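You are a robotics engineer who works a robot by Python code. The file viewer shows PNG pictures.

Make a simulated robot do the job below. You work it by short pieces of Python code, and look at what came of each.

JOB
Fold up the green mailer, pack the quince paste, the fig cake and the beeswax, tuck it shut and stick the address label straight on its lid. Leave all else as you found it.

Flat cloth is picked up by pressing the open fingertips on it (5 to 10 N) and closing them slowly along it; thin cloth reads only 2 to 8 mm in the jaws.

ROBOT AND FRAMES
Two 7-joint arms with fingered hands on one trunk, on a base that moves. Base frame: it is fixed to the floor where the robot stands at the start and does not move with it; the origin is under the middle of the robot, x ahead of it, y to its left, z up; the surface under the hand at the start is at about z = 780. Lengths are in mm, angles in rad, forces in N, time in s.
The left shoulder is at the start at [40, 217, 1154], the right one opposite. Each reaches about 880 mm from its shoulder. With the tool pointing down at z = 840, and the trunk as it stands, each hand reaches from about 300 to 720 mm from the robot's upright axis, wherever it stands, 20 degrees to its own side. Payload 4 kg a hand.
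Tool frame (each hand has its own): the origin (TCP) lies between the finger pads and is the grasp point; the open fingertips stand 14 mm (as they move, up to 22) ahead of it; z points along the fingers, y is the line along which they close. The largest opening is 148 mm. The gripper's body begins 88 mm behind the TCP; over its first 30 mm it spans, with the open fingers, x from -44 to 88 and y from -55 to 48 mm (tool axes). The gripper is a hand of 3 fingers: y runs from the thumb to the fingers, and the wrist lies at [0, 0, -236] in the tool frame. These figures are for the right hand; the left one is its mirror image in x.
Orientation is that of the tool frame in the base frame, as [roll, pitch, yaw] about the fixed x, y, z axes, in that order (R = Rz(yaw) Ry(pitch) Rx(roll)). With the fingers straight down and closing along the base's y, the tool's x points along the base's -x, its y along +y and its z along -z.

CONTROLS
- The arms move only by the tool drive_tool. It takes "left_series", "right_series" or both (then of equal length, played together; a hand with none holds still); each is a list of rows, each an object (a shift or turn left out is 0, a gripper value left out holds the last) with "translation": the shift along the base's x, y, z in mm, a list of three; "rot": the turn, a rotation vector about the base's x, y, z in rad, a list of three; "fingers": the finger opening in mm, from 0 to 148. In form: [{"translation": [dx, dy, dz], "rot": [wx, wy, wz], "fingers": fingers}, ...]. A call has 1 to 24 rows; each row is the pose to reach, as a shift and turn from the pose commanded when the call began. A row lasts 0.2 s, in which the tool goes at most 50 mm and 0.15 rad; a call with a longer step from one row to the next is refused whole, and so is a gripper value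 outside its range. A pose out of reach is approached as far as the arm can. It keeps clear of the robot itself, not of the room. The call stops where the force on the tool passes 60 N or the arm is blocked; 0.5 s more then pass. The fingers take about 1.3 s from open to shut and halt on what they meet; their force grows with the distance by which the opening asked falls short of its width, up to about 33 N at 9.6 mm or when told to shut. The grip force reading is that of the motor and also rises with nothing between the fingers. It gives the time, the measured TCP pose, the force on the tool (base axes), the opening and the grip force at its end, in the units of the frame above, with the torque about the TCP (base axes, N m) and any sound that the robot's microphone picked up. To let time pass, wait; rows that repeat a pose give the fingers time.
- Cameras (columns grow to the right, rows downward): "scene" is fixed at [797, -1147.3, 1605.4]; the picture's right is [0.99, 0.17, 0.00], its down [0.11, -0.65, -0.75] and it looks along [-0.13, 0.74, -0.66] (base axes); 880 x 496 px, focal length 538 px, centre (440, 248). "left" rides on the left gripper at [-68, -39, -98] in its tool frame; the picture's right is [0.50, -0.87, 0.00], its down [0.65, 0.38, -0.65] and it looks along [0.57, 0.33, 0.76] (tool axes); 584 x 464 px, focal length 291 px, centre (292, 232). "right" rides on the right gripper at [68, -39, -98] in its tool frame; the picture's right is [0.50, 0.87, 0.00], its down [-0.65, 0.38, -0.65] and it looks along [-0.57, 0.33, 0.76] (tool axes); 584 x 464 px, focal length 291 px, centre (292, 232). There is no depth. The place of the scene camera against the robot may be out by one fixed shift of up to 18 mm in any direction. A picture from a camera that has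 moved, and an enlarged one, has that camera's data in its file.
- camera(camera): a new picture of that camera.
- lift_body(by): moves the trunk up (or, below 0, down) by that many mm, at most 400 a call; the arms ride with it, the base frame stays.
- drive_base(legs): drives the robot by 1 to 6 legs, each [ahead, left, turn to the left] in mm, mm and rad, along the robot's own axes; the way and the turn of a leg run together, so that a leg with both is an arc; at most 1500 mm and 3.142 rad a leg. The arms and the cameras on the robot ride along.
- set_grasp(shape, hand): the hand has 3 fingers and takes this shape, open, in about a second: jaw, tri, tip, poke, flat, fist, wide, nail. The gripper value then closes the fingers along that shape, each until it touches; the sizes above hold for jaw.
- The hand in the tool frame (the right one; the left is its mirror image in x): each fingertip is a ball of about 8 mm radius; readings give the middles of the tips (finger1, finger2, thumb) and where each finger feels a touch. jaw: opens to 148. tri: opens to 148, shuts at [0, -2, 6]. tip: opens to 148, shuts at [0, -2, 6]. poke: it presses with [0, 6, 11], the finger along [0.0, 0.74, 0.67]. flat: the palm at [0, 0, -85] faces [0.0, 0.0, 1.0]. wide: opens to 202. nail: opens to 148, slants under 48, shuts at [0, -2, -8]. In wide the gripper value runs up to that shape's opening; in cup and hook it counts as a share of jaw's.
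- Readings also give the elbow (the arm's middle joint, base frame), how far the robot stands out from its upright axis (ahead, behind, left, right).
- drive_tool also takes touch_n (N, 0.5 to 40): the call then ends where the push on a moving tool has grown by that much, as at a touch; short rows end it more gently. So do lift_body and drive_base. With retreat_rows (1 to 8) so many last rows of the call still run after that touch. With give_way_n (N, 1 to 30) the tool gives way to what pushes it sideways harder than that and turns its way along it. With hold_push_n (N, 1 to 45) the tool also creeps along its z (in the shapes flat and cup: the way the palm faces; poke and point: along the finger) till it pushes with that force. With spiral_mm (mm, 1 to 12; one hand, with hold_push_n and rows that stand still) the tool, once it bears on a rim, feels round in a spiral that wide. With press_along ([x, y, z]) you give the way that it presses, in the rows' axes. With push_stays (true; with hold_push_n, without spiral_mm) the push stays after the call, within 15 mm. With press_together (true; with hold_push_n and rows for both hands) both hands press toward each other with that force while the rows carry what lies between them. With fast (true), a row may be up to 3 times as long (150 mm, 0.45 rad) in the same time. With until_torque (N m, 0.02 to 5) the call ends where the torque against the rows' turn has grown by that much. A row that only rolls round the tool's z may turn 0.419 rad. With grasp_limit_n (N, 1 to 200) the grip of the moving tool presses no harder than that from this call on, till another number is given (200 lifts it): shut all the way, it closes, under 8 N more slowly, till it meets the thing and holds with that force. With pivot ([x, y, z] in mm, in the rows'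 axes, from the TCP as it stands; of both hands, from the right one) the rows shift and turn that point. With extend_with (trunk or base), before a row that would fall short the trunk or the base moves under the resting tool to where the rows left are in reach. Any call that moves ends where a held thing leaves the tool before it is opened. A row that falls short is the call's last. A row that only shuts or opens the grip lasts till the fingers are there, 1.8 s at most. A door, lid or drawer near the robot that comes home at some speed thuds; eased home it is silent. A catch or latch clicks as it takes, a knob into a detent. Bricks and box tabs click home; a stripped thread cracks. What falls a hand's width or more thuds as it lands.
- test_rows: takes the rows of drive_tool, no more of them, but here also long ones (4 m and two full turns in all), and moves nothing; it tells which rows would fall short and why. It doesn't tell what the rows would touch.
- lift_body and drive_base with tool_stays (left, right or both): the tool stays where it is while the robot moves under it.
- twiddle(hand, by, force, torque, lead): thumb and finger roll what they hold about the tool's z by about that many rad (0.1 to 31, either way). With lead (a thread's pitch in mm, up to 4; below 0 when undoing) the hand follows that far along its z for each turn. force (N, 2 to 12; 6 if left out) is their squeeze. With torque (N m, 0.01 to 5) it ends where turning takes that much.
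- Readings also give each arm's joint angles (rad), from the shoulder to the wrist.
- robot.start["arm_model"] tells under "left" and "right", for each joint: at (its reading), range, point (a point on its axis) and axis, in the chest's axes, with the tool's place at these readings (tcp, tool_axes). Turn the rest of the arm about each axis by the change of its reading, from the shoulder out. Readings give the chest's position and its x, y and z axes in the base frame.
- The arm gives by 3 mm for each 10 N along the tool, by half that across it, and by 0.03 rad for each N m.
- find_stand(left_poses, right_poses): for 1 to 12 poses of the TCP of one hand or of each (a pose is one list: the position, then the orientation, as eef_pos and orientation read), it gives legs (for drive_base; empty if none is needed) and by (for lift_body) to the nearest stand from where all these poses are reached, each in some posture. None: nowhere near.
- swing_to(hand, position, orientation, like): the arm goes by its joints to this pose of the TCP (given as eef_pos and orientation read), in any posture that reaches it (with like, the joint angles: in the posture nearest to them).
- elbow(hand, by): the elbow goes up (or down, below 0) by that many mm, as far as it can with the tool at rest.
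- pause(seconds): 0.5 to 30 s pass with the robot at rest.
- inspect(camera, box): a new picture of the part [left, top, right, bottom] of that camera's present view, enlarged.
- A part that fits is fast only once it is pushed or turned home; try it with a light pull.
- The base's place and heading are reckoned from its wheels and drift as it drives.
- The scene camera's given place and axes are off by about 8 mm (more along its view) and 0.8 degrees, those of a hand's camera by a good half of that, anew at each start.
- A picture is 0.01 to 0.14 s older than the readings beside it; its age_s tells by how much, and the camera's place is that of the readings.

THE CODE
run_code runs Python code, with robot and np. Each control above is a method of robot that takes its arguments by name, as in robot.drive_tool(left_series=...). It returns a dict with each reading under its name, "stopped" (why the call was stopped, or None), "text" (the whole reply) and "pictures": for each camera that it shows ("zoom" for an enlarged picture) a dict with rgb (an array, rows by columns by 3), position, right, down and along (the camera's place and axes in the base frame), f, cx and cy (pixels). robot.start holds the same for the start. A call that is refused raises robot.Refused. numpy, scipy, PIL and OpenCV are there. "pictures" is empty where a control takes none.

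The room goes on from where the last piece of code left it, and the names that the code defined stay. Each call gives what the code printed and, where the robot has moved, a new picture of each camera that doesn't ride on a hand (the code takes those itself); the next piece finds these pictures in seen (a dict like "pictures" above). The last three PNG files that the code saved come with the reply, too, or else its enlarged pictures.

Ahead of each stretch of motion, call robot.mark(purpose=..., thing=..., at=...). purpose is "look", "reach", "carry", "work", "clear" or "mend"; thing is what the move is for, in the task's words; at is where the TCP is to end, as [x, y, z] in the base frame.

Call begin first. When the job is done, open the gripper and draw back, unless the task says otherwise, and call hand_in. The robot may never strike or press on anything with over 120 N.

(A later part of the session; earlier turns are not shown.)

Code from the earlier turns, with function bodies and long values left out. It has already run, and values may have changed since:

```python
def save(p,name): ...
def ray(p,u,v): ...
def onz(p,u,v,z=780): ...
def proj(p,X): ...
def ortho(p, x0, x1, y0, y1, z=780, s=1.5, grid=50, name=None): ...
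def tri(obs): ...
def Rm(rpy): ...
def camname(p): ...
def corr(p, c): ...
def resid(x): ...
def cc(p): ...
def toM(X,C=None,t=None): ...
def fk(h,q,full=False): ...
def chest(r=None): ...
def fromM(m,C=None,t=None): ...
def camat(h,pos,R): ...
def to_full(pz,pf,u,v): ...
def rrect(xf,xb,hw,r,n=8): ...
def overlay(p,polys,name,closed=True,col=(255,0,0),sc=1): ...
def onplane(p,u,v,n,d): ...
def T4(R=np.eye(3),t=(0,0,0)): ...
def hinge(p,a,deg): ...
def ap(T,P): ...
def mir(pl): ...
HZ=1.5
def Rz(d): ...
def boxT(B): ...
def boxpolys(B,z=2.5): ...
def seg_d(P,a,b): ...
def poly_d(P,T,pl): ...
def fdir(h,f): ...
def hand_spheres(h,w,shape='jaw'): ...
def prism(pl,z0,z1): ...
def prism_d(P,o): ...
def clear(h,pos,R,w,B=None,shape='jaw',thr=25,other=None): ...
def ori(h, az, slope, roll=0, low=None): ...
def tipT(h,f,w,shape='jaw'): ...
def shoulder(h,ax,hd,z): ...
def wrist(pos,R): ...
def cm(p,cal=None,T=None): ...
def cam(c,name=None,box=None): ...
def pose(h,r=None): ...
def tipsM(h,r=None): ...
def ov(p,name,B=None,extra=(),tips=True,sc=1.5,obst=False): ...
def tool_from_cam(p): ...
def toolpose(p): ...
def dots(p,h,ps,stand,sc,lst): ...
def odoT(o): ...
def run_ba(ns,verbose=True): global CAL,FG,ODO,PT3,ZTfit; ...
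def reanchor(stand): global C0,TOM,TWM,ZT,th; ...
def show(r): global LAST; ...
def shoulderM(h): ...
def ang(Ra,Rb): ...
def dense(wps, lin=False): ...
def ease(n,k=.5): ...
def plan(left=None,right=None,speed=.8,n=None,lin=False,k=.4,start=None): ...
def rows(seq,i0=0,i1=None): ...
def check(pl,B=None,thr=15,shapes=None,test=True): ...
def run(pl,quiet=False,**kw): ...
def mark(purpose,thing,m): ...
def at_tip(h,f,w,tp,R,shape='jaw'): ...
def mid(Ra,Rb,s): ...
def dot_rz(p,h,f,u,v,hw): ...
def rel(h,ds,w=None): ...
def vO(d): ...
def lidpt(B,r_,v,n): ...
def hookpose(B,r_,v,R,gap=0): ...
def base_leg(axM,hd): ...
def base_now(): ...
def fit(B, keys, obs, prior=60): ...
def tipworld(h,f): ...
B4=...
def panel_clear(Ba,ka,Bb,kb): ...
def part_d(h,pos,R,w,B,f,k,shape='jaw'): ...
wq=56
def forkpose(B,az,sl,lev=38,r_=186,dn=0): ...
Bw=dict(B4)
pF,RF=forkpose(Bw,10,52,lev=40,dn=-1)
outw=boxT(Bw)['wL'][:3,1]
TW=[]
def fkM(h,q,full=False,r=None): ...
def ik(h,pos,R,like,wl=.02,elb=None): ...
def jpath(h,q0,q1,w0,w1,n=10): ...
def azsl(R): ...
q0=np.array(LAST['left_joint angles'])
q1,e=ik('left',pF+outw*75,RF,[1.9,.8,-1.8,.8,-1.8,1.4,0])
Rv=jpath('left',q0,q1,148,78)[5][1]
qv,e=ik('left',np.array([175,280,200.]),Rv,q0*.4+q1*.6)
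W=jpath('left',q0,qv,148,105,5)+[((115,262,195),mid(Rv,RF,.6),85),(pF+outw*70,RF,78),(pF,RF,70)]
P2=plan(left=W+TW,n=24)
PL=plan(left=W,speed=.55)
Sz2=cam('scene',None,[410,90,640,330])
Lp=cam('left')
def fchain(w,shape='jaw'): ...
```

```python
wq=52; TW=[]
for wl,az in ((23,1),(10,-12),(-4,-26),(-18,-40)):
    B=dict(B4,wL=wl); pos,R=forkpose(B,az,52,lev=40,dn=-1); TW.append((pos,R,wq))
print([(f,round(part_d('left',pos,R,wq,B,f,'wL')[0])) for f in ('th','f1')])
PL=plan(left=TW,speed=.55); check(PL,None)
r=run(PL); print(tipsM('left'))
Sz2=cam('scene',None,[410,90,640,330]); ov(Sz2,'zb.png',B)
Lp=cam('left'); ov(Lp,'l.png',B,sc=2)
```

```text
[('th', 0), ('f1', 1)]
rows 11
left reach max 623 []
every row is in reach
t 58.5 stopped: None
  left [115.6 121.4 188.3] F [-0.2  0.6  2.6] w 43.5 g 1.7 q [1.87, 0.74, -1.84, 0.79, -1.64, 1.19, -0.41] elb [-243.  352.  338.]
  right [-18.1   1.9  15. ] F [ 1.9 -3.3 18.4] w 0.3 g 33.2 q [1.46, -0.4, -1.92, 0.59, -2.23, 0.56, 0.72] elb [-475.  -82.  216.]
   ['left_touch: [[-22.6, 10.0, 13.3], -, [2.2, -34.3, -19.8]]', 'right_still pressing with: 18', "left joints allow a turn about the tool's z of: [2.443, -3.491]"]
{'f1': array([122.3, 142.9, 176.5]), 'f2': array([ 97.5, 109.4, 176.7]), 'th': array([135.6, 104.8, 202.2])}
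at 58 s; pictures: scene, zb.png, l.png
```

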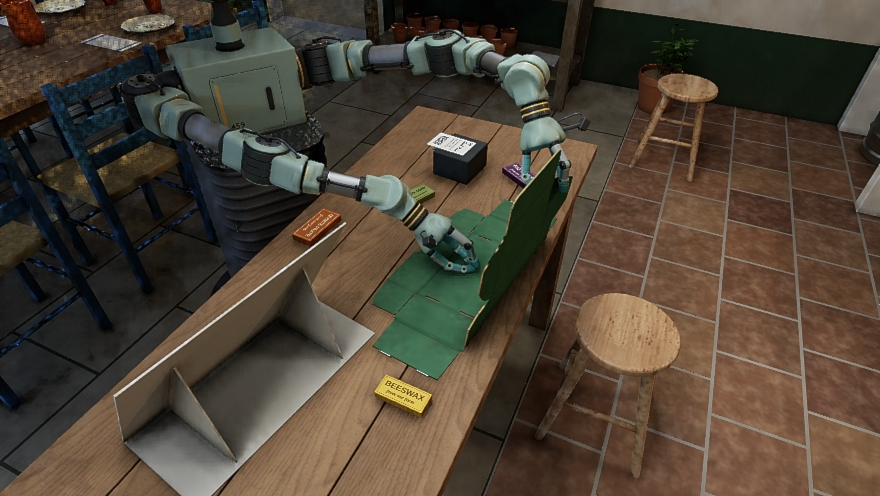

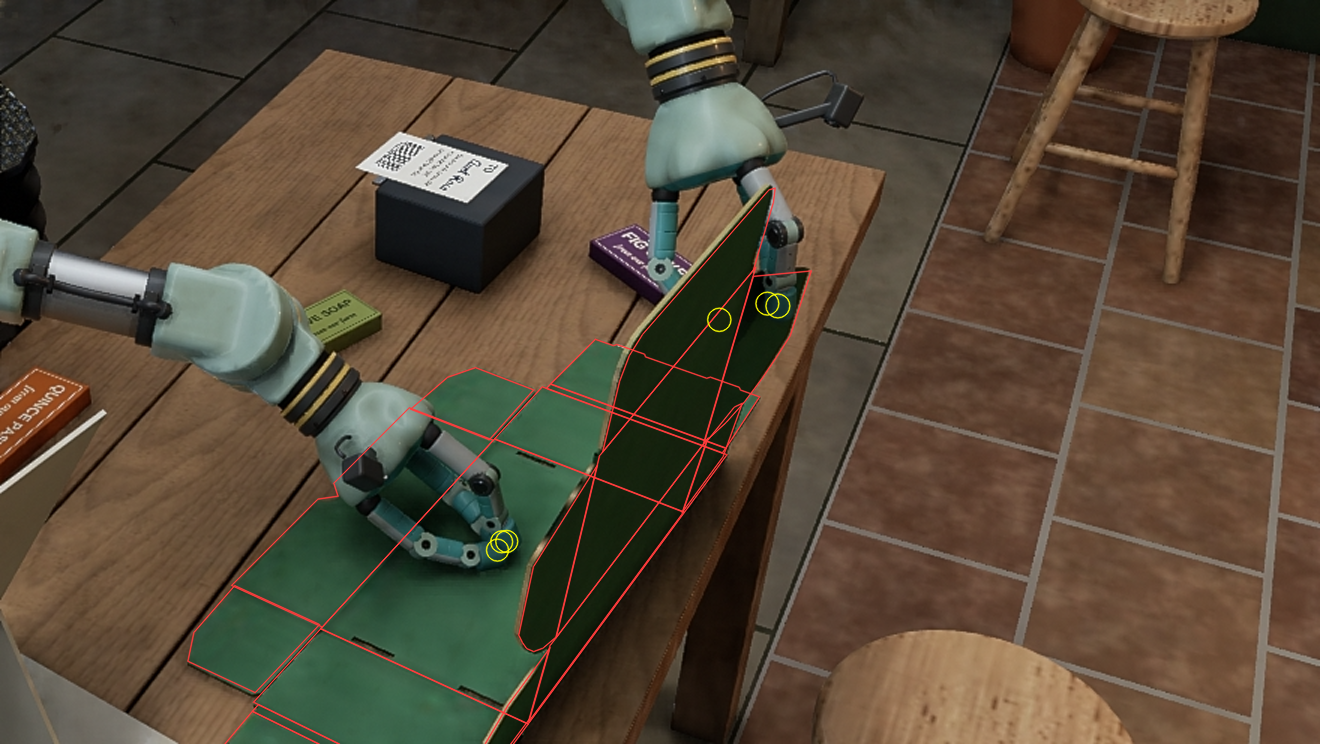

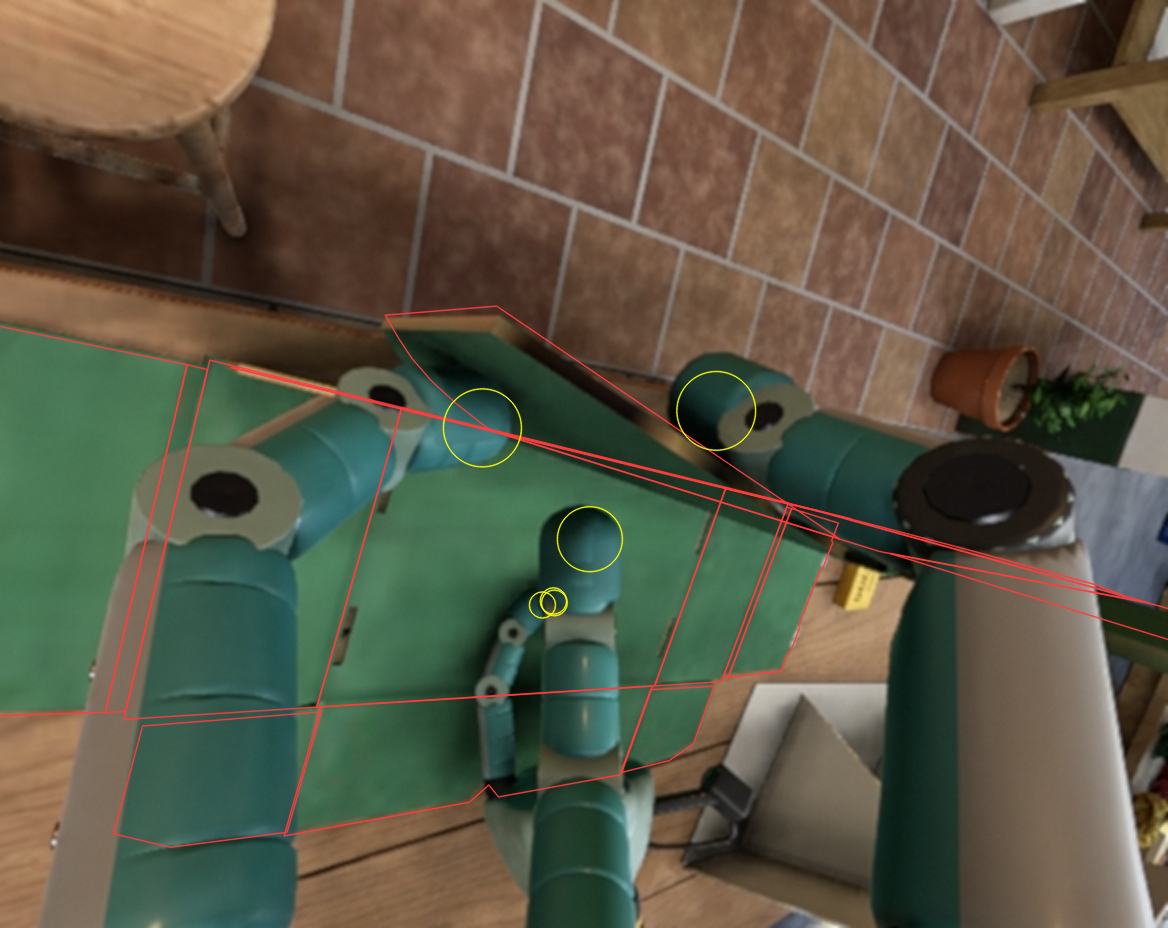

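```python
B5=dict(B4,wL=3)
we=58
def earpose(h,B,k,lev,hh,R,f,w,n=-9.5):
    sg=1 if k[-1]=='L' else -1; su=1 if k[1]=='B' else -1
    return at_tip(h,f,w,ap(boxT(B)[k],[su*(82+hh),sg*(121+lev),n]),R)
RE=ori('left',-62,27,0)
EW=[];EB=[]
for e,bw in ((0,84),(20,91),(45,91),(70,88),(95,83),(115,80),(136,77)):
    B=dict(B5,eBL=e,bw=bw); pos=earpose('left',B,'eBL',54,38,RE,'f1',we); EW.append((pos,RE,we)); EB.append(B)
    print(e,pos,round(np.linalg.norm(wrist(pos,RE)-shoulderM('left'))),clear('left',pos,RE,we,B,thr=18,other=('right',*pose('right'),0)))
pE=earpose('left',dict(B5),'eBL',54,38,RE,'f1',we,n=-17)
pA,RA=forkpose(B5,-22,52,lev=42,dn=-1); outw=boxT(B5)['wL'][:3,1]
W=[(pA,RA,74),(pA+outw*75,RA,74),((100,235,120),mid(RA,RE,.6),66),(pE+[0,62,8],RE,we),(pE,RE,we)]
PL=plan(left=W,speed=.6); check(PL,B5,thr=18)
P2=plan(left=W+EW,n=24); check(P2,None)
```

```text
0 [ 90.2 136.1  57.3] 599 [(-6, 'f1', 'eBL'), (-5, 'thtip', 'wL'), (2, 'thtip', 'eBL'), (6, 'thtip', 'bw'), (12, 'thtip', 'lid')]
20 [ 66.7 139.6  58.6] 576 [(1, 'f1tip', 'eBL'), (7, 'thtip', 'wL'), (8, 'thtip', 'eBL'), (15, 'thtip', 'bw')]
45 [ 43.5 133.9  58.2] 553 [(1, 'f1tip', 'eBL'), (18, 'thtip', 'eBL')]
70 [ 26.9 118.8  60.3] 537 [(1, 'f1tip', 'eBL')]
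95 [20.  96.9 65.1] 530 [(1, 'f1tip', 'eBL')]
115 [21.1 77.5 67.4] 532 [(1, 'f1tip', 'eBL')]
136 [29.2 58.  68. ] 543 [(1, 'f1tip', 'eBL')]
rows 18
left reach max 622 [((-10, 1), ('f1', 'wL')), ((-10, 2), ('f1tip', 'wL')), ((-9, 18), ('th', 'wL')), ((0, 18), ('f1', 'eBL')), ((0, 18), ('thtip', 'eBL')), ((5, 18), ('thtip', 'bw')), ((8, 1), ('th', 'lid')), ((11, 1), ('th', 'tuck')), ((12, 18), ('thtip', 'lid')), ((15, 0), ('f2tip', 'wL'))]
every row is in reach
rows 24
left reach max 622 []
every row is in reach
at 58 s; pictures: scene
```

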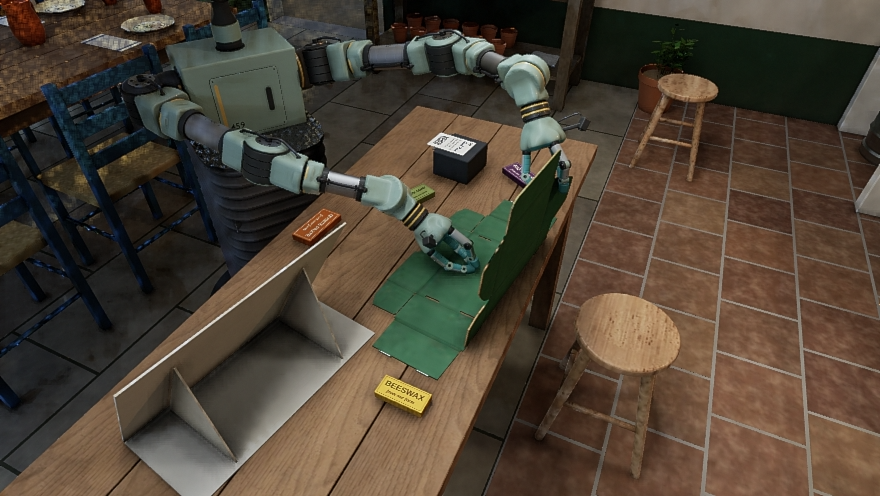

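```python
for az,sl,ro,hh,we,lev in ((-70,25,15,42,58,56),(-72,25,25,48,58,56),(-68,22,20,44,50,58),(-72,28,0,30,50,58),(-75,25,10,36,58,56)):
    RE=ori('left',az,sl,ro); print(az,sl,ro,hh,we)
    for e,bw,n in ((0,83,-16),(20,91,-9.5),(70,88,-9.5),(136,77,-9.5)):
        B=dict(B5,eBL=e,bw=bw); pos=earpose('left',B,'eBL',lev,hh,RE,'f1',we,n)
        print('  ',e,round(np.linalg.norm(wrist(pos,RE)-shoulderM('left'))),clear('left',pos,RE,we,B,thr=16,other=('right',*pose('right'),0)))
```

```text
-70 25 15 42 58
   0 627 [(5, 'f1', 'eBL'), (9, 'thtip', 'eBL'), (10, 'thtip', 'wL'), (14, 'f2tip', 'sL'), (15, 'thtip', 'bw')]
   20 596 [(1, 'f1tip', 'eBL')]
   70 555 [(1, 'f1tip', 'eBL')]
   136 559 [(1, 'f1tip', 'eBL')]
-72 25 25 48 58
   0 633 [(6, 'f1', 'eBL'), (11, 'f2', 'sL'), (13, 'f2', 'table')]
   20 601 [(1, 'f1tip', 'eBL'), (13, 'f2', 'sL'), (16, 'f2', 'table')]
   70 560 [(1, 'f1tip', 'eBL'), (15, 'f2', 'sL')]
   136 565 [(1, 'f1tip', 'eBL')]
-68 22 20 44 50
   0 625 [(5, 'f1', 'eBL'), (7, 'thtip', 'eBL'), (13, 'f2', 'sL'), (14, 'thtip', 'wL'), (16, 'f2', 'table')]
   20 592 [(1, 'f1tip', 'eBL'), (15, 'f2', 'sL')]
   70 550 [(1, 'f1tip', 'eBL')]
   136 555 [(1, 'f1tip', 'eBL')]
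-72 28 0 30 50
   0 642 [(-7, 'thtip', 'eBL'), (5, 'f1', 'eBL'), (5, 'th', 'wL'), (14, 'thtip', 'bw')]
   20 611 [(1, 'f1tip', 'eBL'), (4, 'thtip', 'eBL')]
   70 568 [(1, 'f1tip', 'eBL'), (15, 'th', 'eBL')]
   136 571 [(1, 'f1tip', 'eBL'), (15, 'thtip', 'eBL')]
-75 25 10 36 58
   0 646 [(7, 'f1', 'eBL'), (8, 'thtip', 'eBL'), (12, 'thtip', 'wL'), (13, 'f2tip', 'sL')]
   20 615 [(1, 'f1tip', 'eBL'), (15, 'f2tip', 'sL')]
   70 573 [(1, 'f1tip', 'eBL')]
   136 576 [(1, 'f1tip', 'eBL')]
at 58 s; pictures: none, as the robot has not moved
```

```python
we=58; RE=ori('left',-70,26,22)
EW=[];EB=[]
for e,bw in ((5,88),(22,91),(45,91),(70,88),(95,83),(116,80),(138,77)):
    B=dict(B5,eBL=e,bw=bw); pos=earpose('left',B,'eBL',56,48,RE,'f1',we); EW.append((pos,RE,we)); EB.append(B)
pE=earpose('left',dict(B5),'eBL',56,48,RE,'f1',we,n=-17)
W=[(pA,RA,74),(pA+outw*78,RA,74),((95,240,125),mid(RA,RE,.6),66),(pE+[-4,62,8],RE,we),(pE,RE,we)]
PL=plan(left=W,speed=.55); check(PL,B5,thr=15)
P2=plan(left=W+EW,n=24); check(P2,None)
mark('reach','the left back ear of the green mailer',pE)
r=run(PL); print(tipsM('left'))
Sz2=cam('scene',None,[410,110,640,350]); ov(Sz2,'zb.png',B5)
Lp=cam('left'); ov(Lp,'l.png',B5,sc=2)
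```

```text
rows 24
left reach max 628 [((-10, 1), ('f1', 'wL')), ((-10, 2), ('f1tip', 'wL')), ((3, 2), ('th', 'wL')), ((4, 23), ('f1tip', 'eBL')), ((6, 24), ('f1', 'eBL')), ((8, 1), ('th', 'lid')), ((12, 0), ('th', 'tuck')), ((13, 24), ('f2tip', 'sL')), ((13, 24), ('thtip', 'eBL')), ((14, 24), ('thtip', 'wL'))]
every row is in reach
rows 24
left reach max 628 []
every row is in reach
t 63.8 stopped: None
  left [ 92.3 145.9  52.6] F [0.5 0.  0.4] w 58.6 g 0.0 q [1.3, 0.92, -1.38, 0.71, -0.84, 1.02, -2.02] elb [-250.  417.  200.]
  right [-18.2   2.1  14.8] F [-0.7 -3.6 17.9] w 0.3 g 33.0 q [1.46, -0.39, -1.92, 0.61, -2.23, 0.56, 0.72] elb [-475.  -80.  215.]
   ['right_still pressing with: 18', "left joints allow a turn about the tool's z of: [1.047, -5.411]"]
{'f1': array([127. , 155.4,  46.2]), 'f2': array([ 68.7, 145.7,  24.6]), 'th': array([ 86.6, 122.1,  80.9])}
at 64 s; pictures: scene, zb.png, l.png
```

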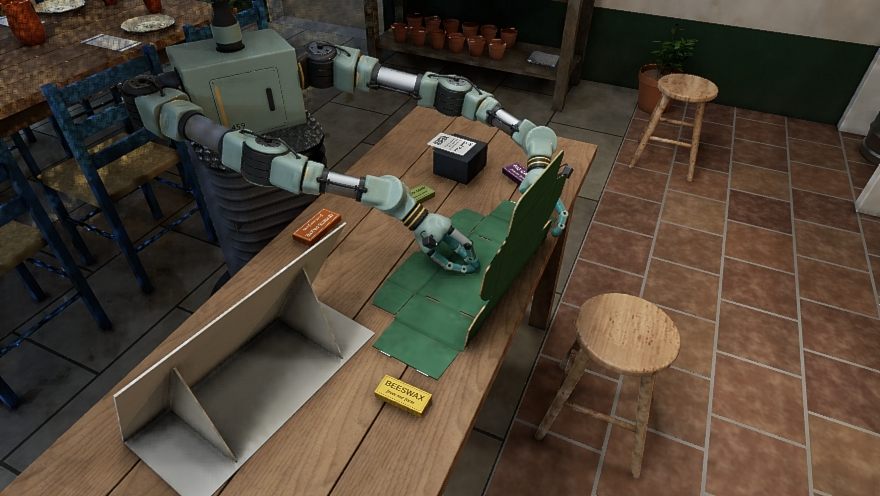

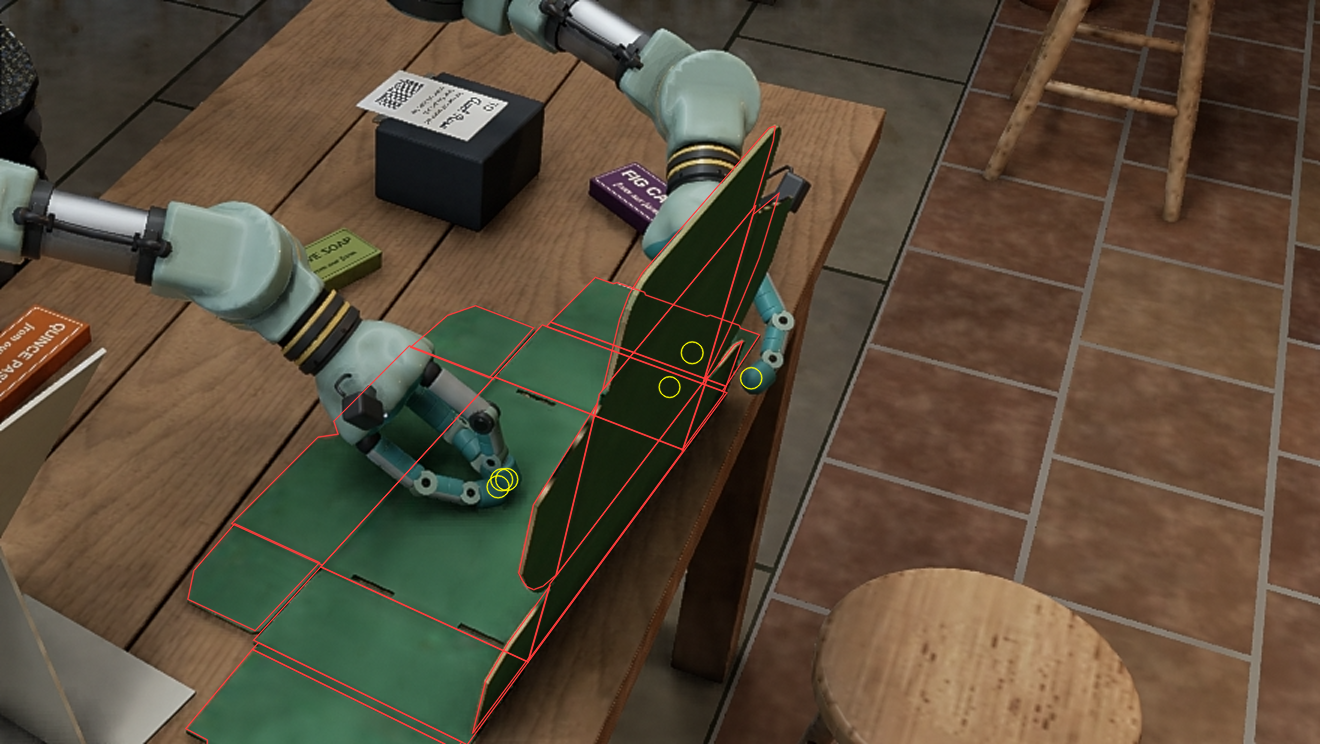

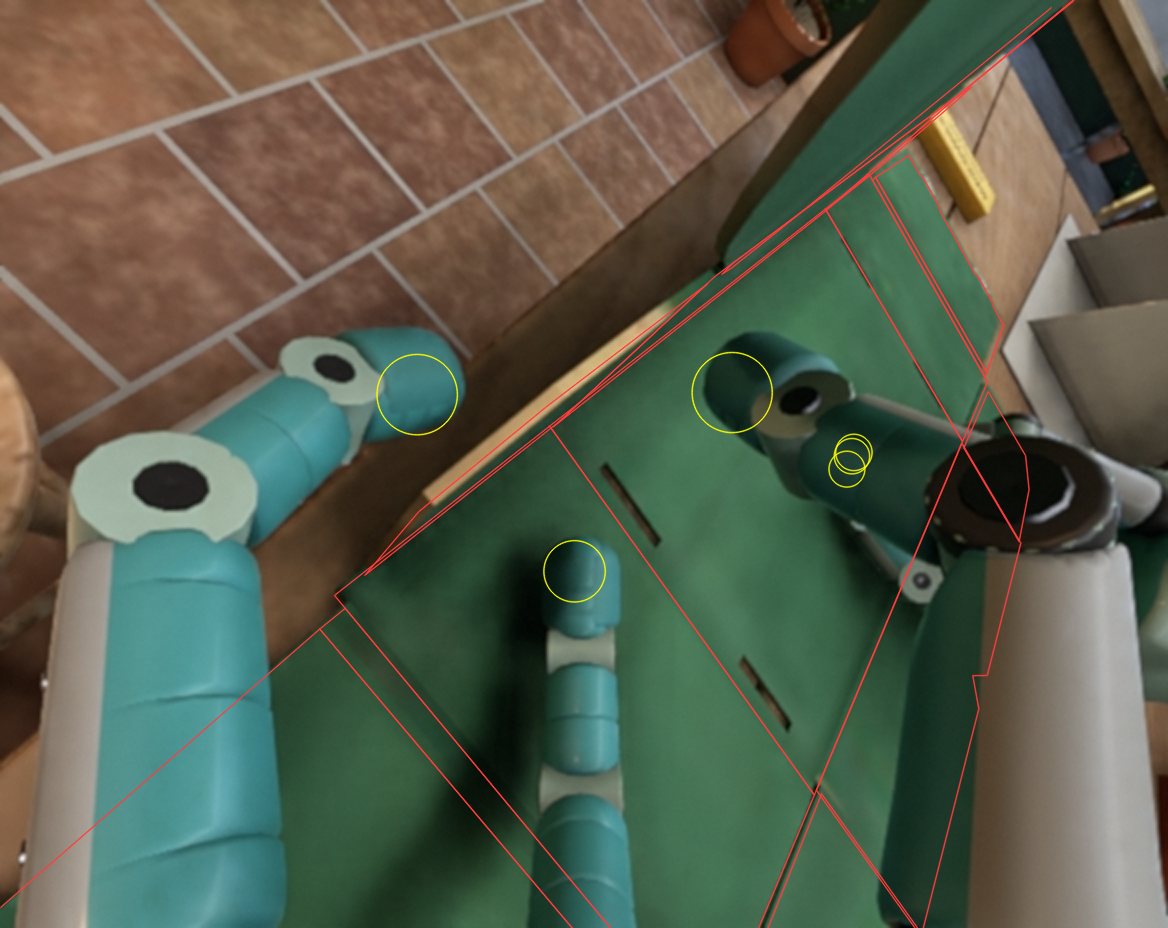

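```python
B5['wL']=-2
PL=plan(left=EW,speed=.3,k=.4)
for bw in (83,95):
    print(bw,min([(c,i) for i,(p,R,w) in enumerate(PL['left']) for c in clear('left',p,R,w,dict(B5,bw=bw,eBL=-80),thr=40) if c[1] in('cam','palm','wrist') and c[2] in('wL','lid')],default=None))
check(PL,None)
mark('work','the left back ear of the green mailer',EW[-1][0])
r=run(PL); print(tipsM('left'))
B=dict(B5,eBL=138,bw=78)
Sz2=cam('scene',None,[410,110,640,350]); ov(Sz2,'zb.png',B)
Lp=cam('left'); ov(Lp,'l.png',B,sc=2); Rp=cam('right'); ov(Rp,'r.png',B,sc=1.5)
```

```text
83 None
95 ((13, 'cam', 'wL'), 11)
rows 11
left reach max 629 [((15, 0), ('f2tip', 'table'))]
every row is in reach
t 67.1 stopped: None
  left [21.3 64.1 65. ] F [-0.5  0.7  0.7] w 58.7 g 0.0 q [1.34, 1.02, -1.51, 1.28, -0.95, 0.54, -1.48] elb [-259.  451.  215.]
  right [-18.4   2.3  14.6] F [ 3.  -3.2 17.6] w 0.3 g 33.2 q [1.45, -0.4, -1.92, 0.6, -2.24, 0.55, 0.73] elb [-475.  -84.  217.]
   ['left_touch: [[-34.5, 13.7, 15.2], -, -]', 'right_still pressing with: 18', "left joints allow a turn about the tool's z of: [1.571, -5.585]"]
{'f1': array([56. , 73.6, 58.6]), 'f2': array([-2.3, 63.8, 36.9]), 'th': array([15.6, 40.3, 93.3])}
at 67 s; pictures: scene, zb.png, l.png, r.png
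```

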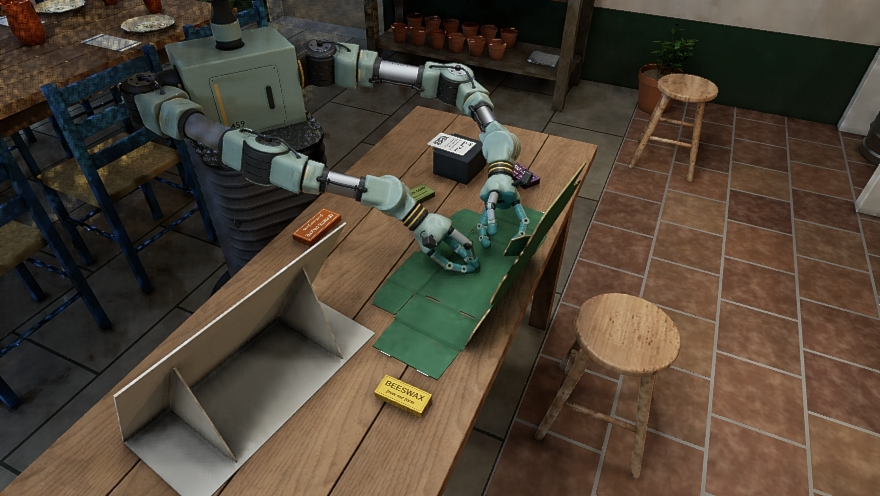

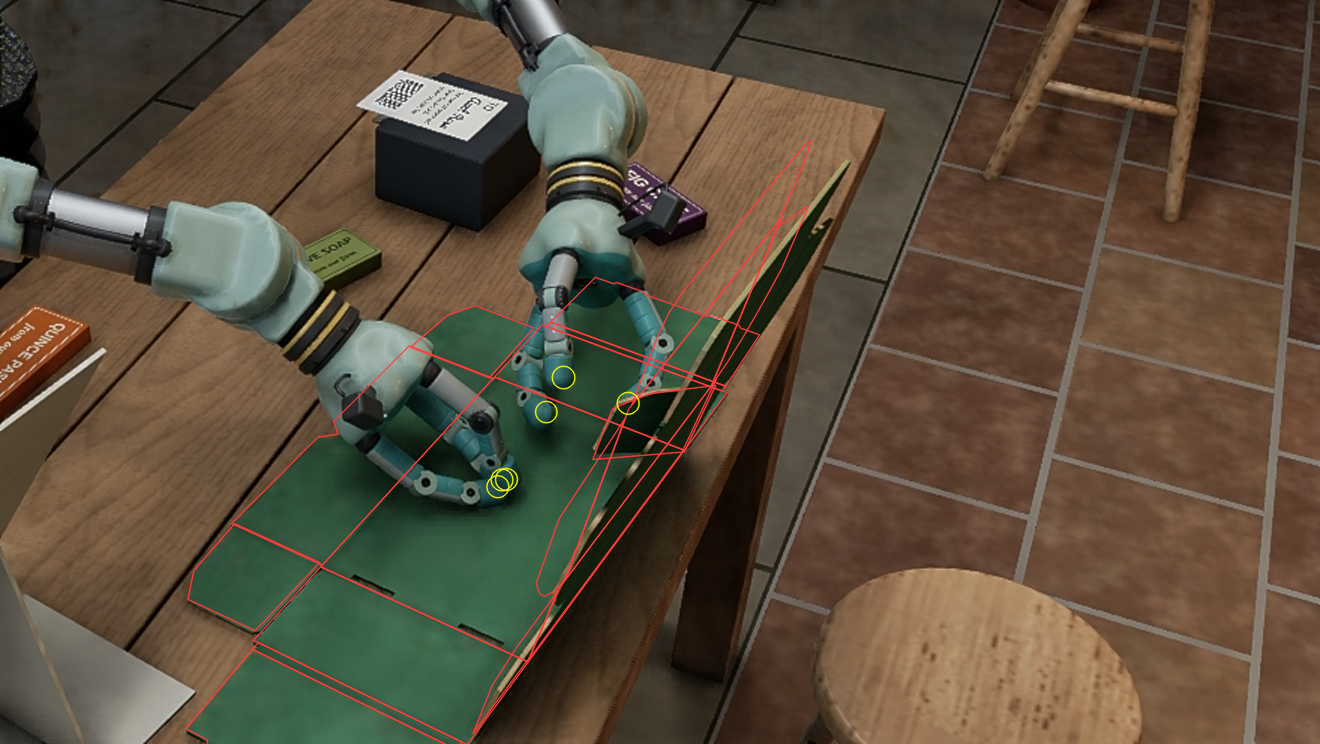

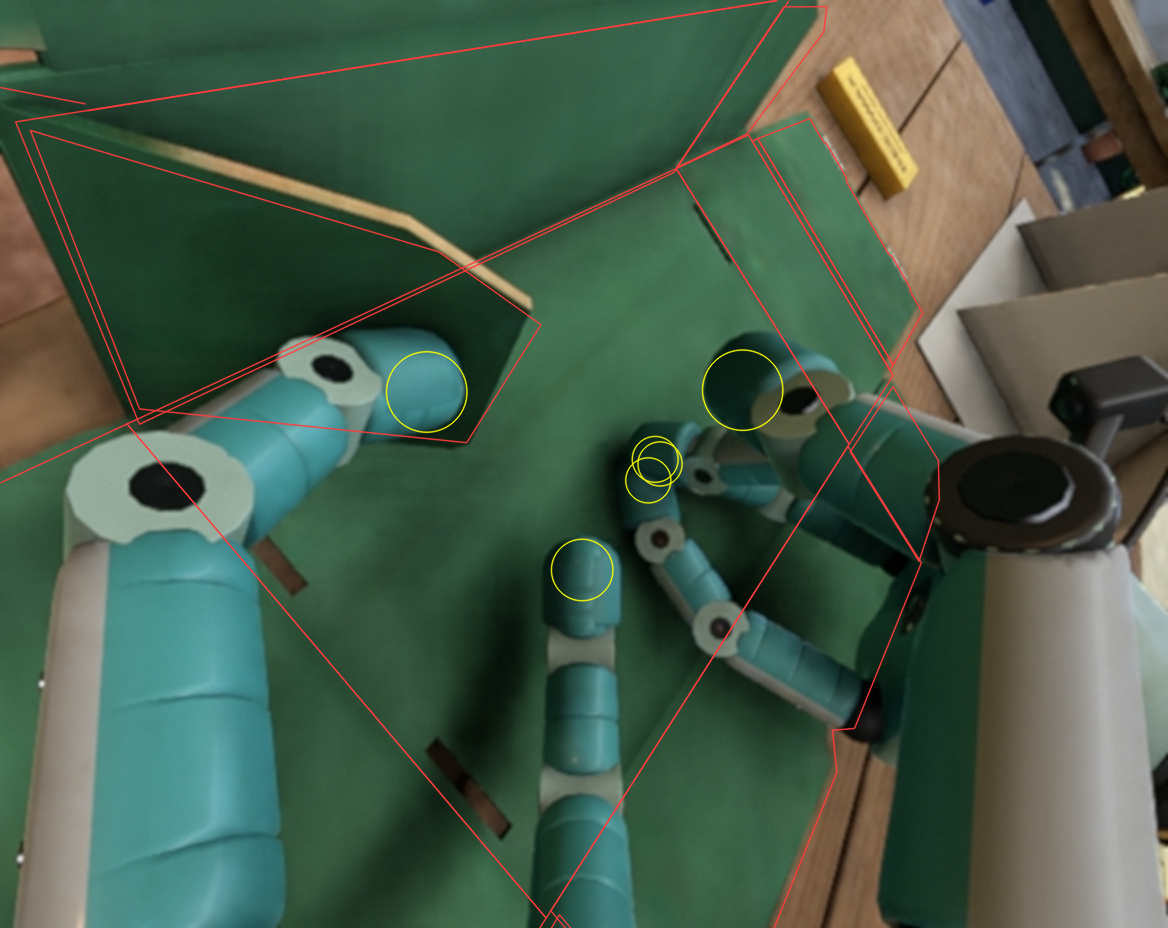

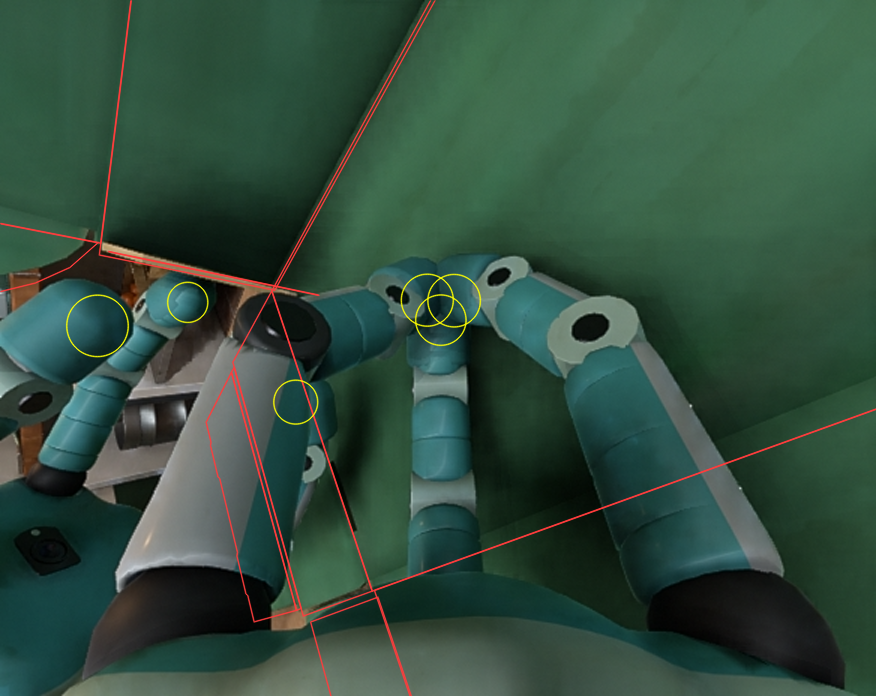

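```python
back=[(earpose('left',dict(B5,eBL=e,bw=bw),'eBL',58,48,RE,'f1',we,n),RE,we) for e,bw,n in ((115,79,-10),(92,82,-12),(78,83,-14))]
PL=plan(left=back,speed=.35,k=.4)
mark('clear','the left back ear of the green mailer',back[-1][0])
r=run(PL)
B=dict(B5,eBL=88,bw=82)
Sz2=cam('scene',None,[410,110,640,350]); ov(Sz2,'zb.png',B)
Lp=cam('left'); ov(Lp,'l.png',B,sc=2)
```

```text
t 68.4 stopped: None
  left [ 17.3 124.6  63.4] F [ 0.7  1.4 -0.2] w 58.6 g 0.0 q [1.27, 1.14, -1.42, 1.31, -0.89, 0.62, -1.62] elb [-280.  491.  216.]
  right [-18.4   2.3  14.6] F [ 2.8 -2.  16.3] w 0.3 g 33.4 q [1.45, -0.4, -1.92, 0.6, -2.24, 0.55, 0.73] elb [-475.  -84.  217.]
   ['right_still pressing with: 18', "left joints allow a turn about the tool's z of: [1.396, -5.411]"]
at 68 s; pictures: scene, zb.png, l.png
```

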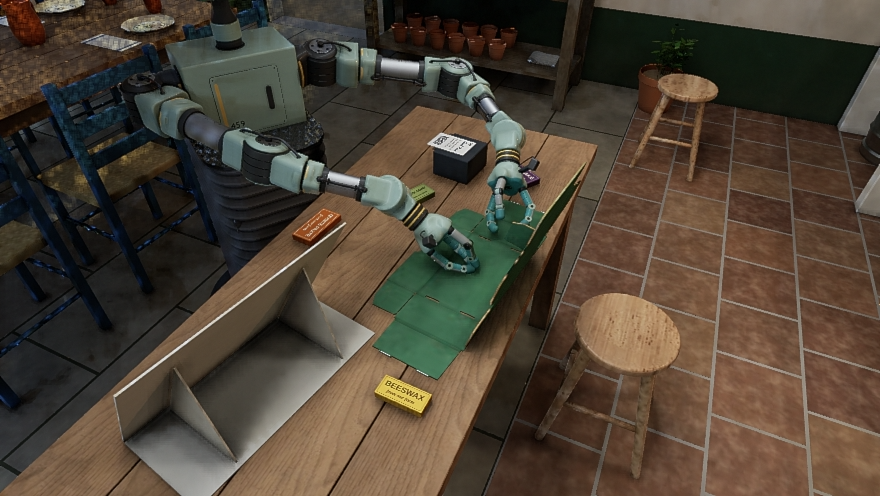

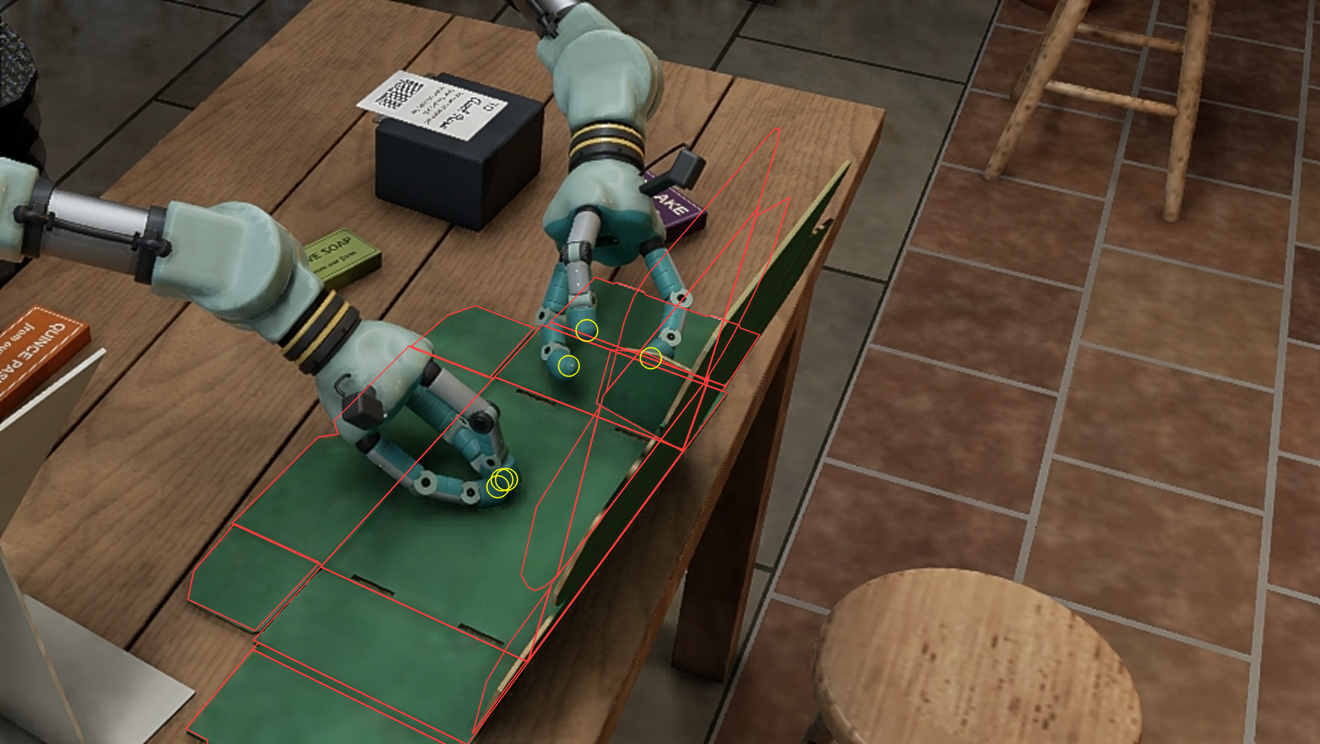

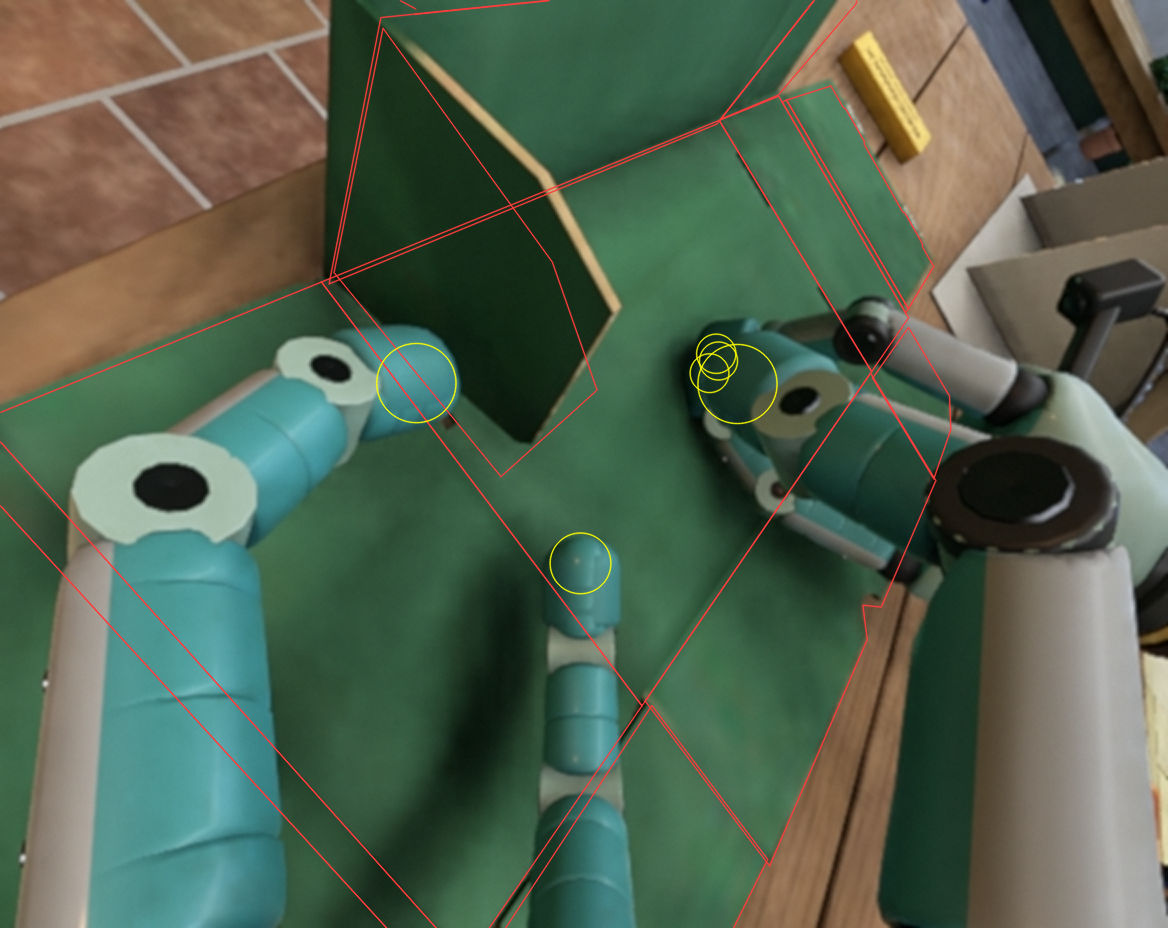

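```python
B6=fit(dict(B5,bw=74,eBL=98),['bw','lid','eBL'],[(Lp,2,'eBL',(141.5,198),(616,308)),(Lp,2,'eBL',(154.5,174),(547,178)),(Lp,2,'eBL',(86,197),(528,441)),(Sz2,1.5,'tuck',(384,104),(848,161)),(Sz2,1.5,'eBR',(141.5,-198),(500,690)),(Sz2,1.5,'wR',(229,-184),(557,600))])
ov(Sz2,'zb.png',B6); ov(Lp,'l.png',B6,sc=2)
```

```text
{'bw': 73.2, 'lid': 1.6, 'eBL': 94.6} res [-0.8 -0.3 -0.6  0.2  1.5 -0.   0.4  0.5 -0.4 -0.1 -1.1 -3.5]
at 68 s; pictures: zb.png, l.png
```

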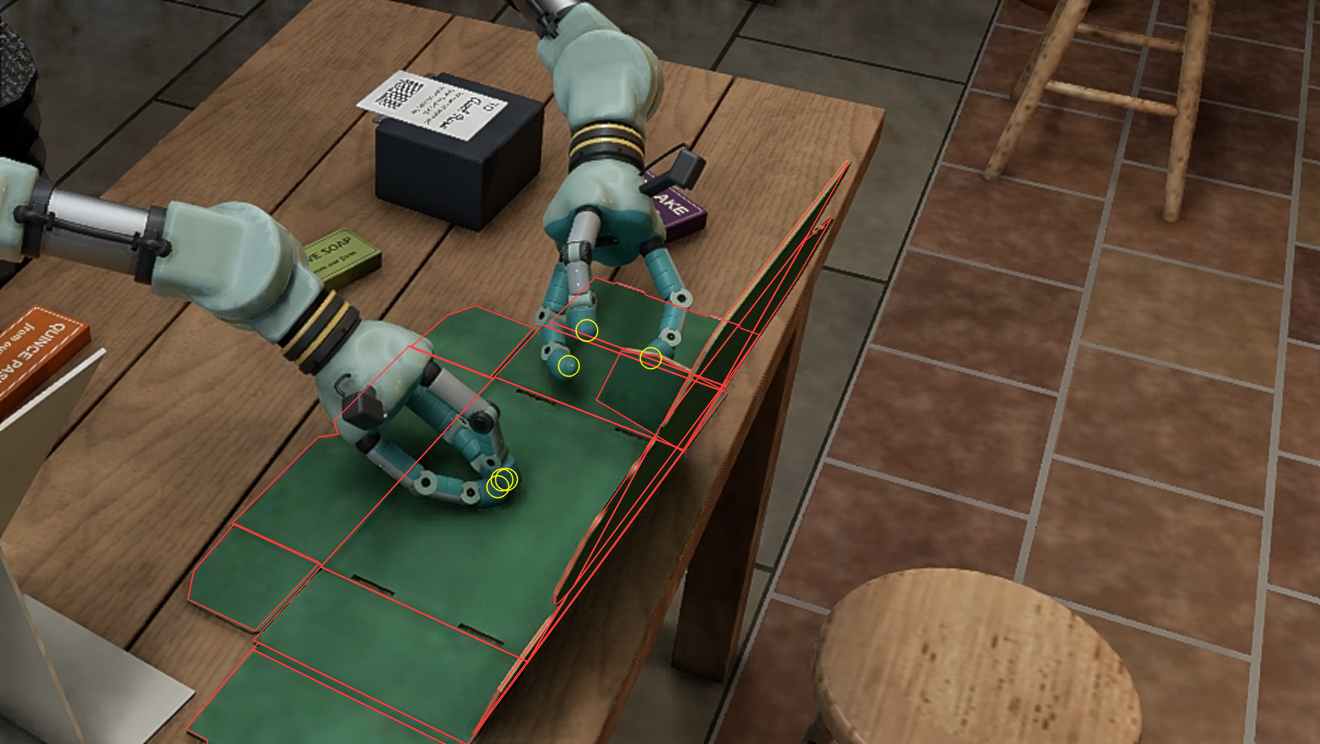

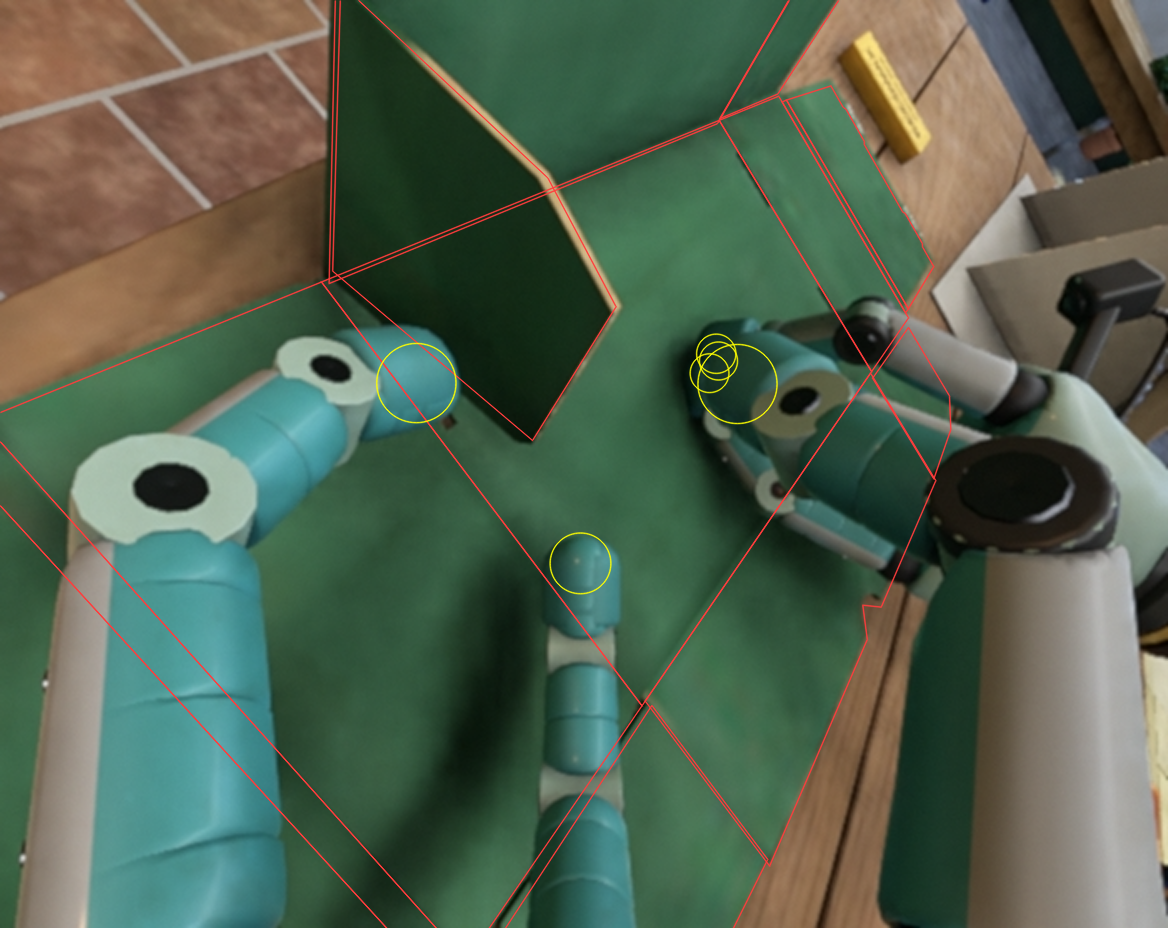

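```python
def press_pose(h,B,k,ab,R,f,w,back=14):
    X=ap(boxT(B)[k],list(ab)+[HZ]); ch=fchain(w); d=fdir(h,f); a=d*ch[3][0]+[0,0,ch[3][1]]; b=d*ch[2][0]+[0,0,ch[2][1]]
    c=a+(b-a)/np.linalg.norm(b-a)*back
    for dz in np.arange(20,0,-.5):
        pos=X+[0,0,dz]-R@c
        if part_d(h,pos,R,w,B,f,k)[0]<=0: return pos
PW=[]
for bw in (73,80,86,91):
    B=dict(B6,bw=bw); pos=press_pose('left',B,'eBL',(155,167),RE,'f1',we); PW.append((pos,RE,we)); print(bw,pos,clear('left',pos,RE,we,B,thr=20,other=('right',*pose('right'),0)))
p0=pose('left')[0]
W=[(p0+[2,4,35],RE),(PW[0][0]+[0,14,14],RE),(PW[0][0]+[0,0,3],RE)]
PL=plan(left=W,speed=.4); check(PL,B6)
RLH=ori('left',-60,62,0,'f2'); holdL=ap(boxT(B6)['base'],[22,5,0]); print(holdL)
B7=dict(B6,bw=83)
print(clear('left',holdL+[0,0,17],RLH,0,B7,thr=30))
```

```text
73 [35.5 78.7 98.2] [(0, 'f1', 'eBL')]
80 [25.6 79.9 94.8] [(0, 'f1', 'eBL')]
86 [17.5 81.  91. ] [(0, 'f1', 'eBL')]
91 [11.1 81.8 87.2] [(0, 'f1', 'eBL')]
rows 5
left reach max 568 [((2, 5), ('f1', 'eBL')), ((9, 4), ('f1tip', 'eBL'))]
every row is in reach
[21.2 -5.3  0. ]
[(-4, 'f2tip', 'base'), (-1, 'f2tip', 'table'), (2, 'f1tip', 'base'), (2, 'thtip', 'base'), (5, 'f1tip', 'table'), (5, 'thtip', 'table'), (28, 'f1', 'bw')]
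at 68 s; pictures: scene
```

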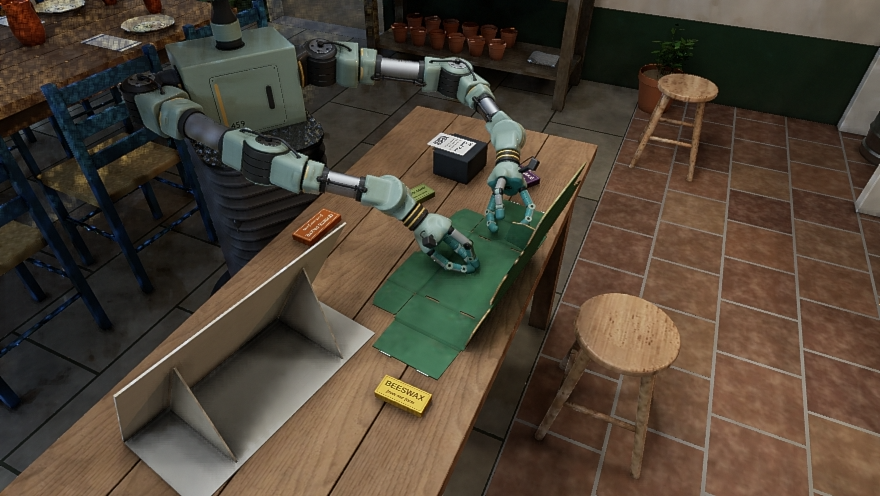

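```python
PL=plan(left=W+[(p+[0,0,-1.5],R,w) for p,R,w in PW[1:]],speed=.25)
mark('work','the back wall of the green mailer',PW[-1][0])
r=run(PL)
B=dict(B6,bw=91)
Sz2=cam('scene',None,[410,110,640,350]); ov(Sz2,'zb.png',B)
Lp=cam('left'); ov(Lp,'l.png',B,sc=2)
```

```text
t 70.9 stopped: None
  left [10.3 83.2 86.3] F [ 0.7 -0.6  1.7] w 59.0 g 0.0 q [1.4, 1.09, -1.53, 1.36, -0.98, 0.55, -1.41] elb [-268.  470.  229.]
  right [-18.4   2.4  14.6] F [ 0.4 -1.8 17.5] w 0.3 g 32.7 q [1.46, -0.4, -1.92, 0.59, -2.23, 0.55, 0.72] elb [-478.  -82.  215.]
   ['left_touch: [[-38.4, 27.3, -2.7], -, -]', 'right_still pressing with: 18', "left joints allow a turn about the tool's z of: [1.571, -5.411]"]
at 71 s; pictures: scene, zb.png, l.png
```

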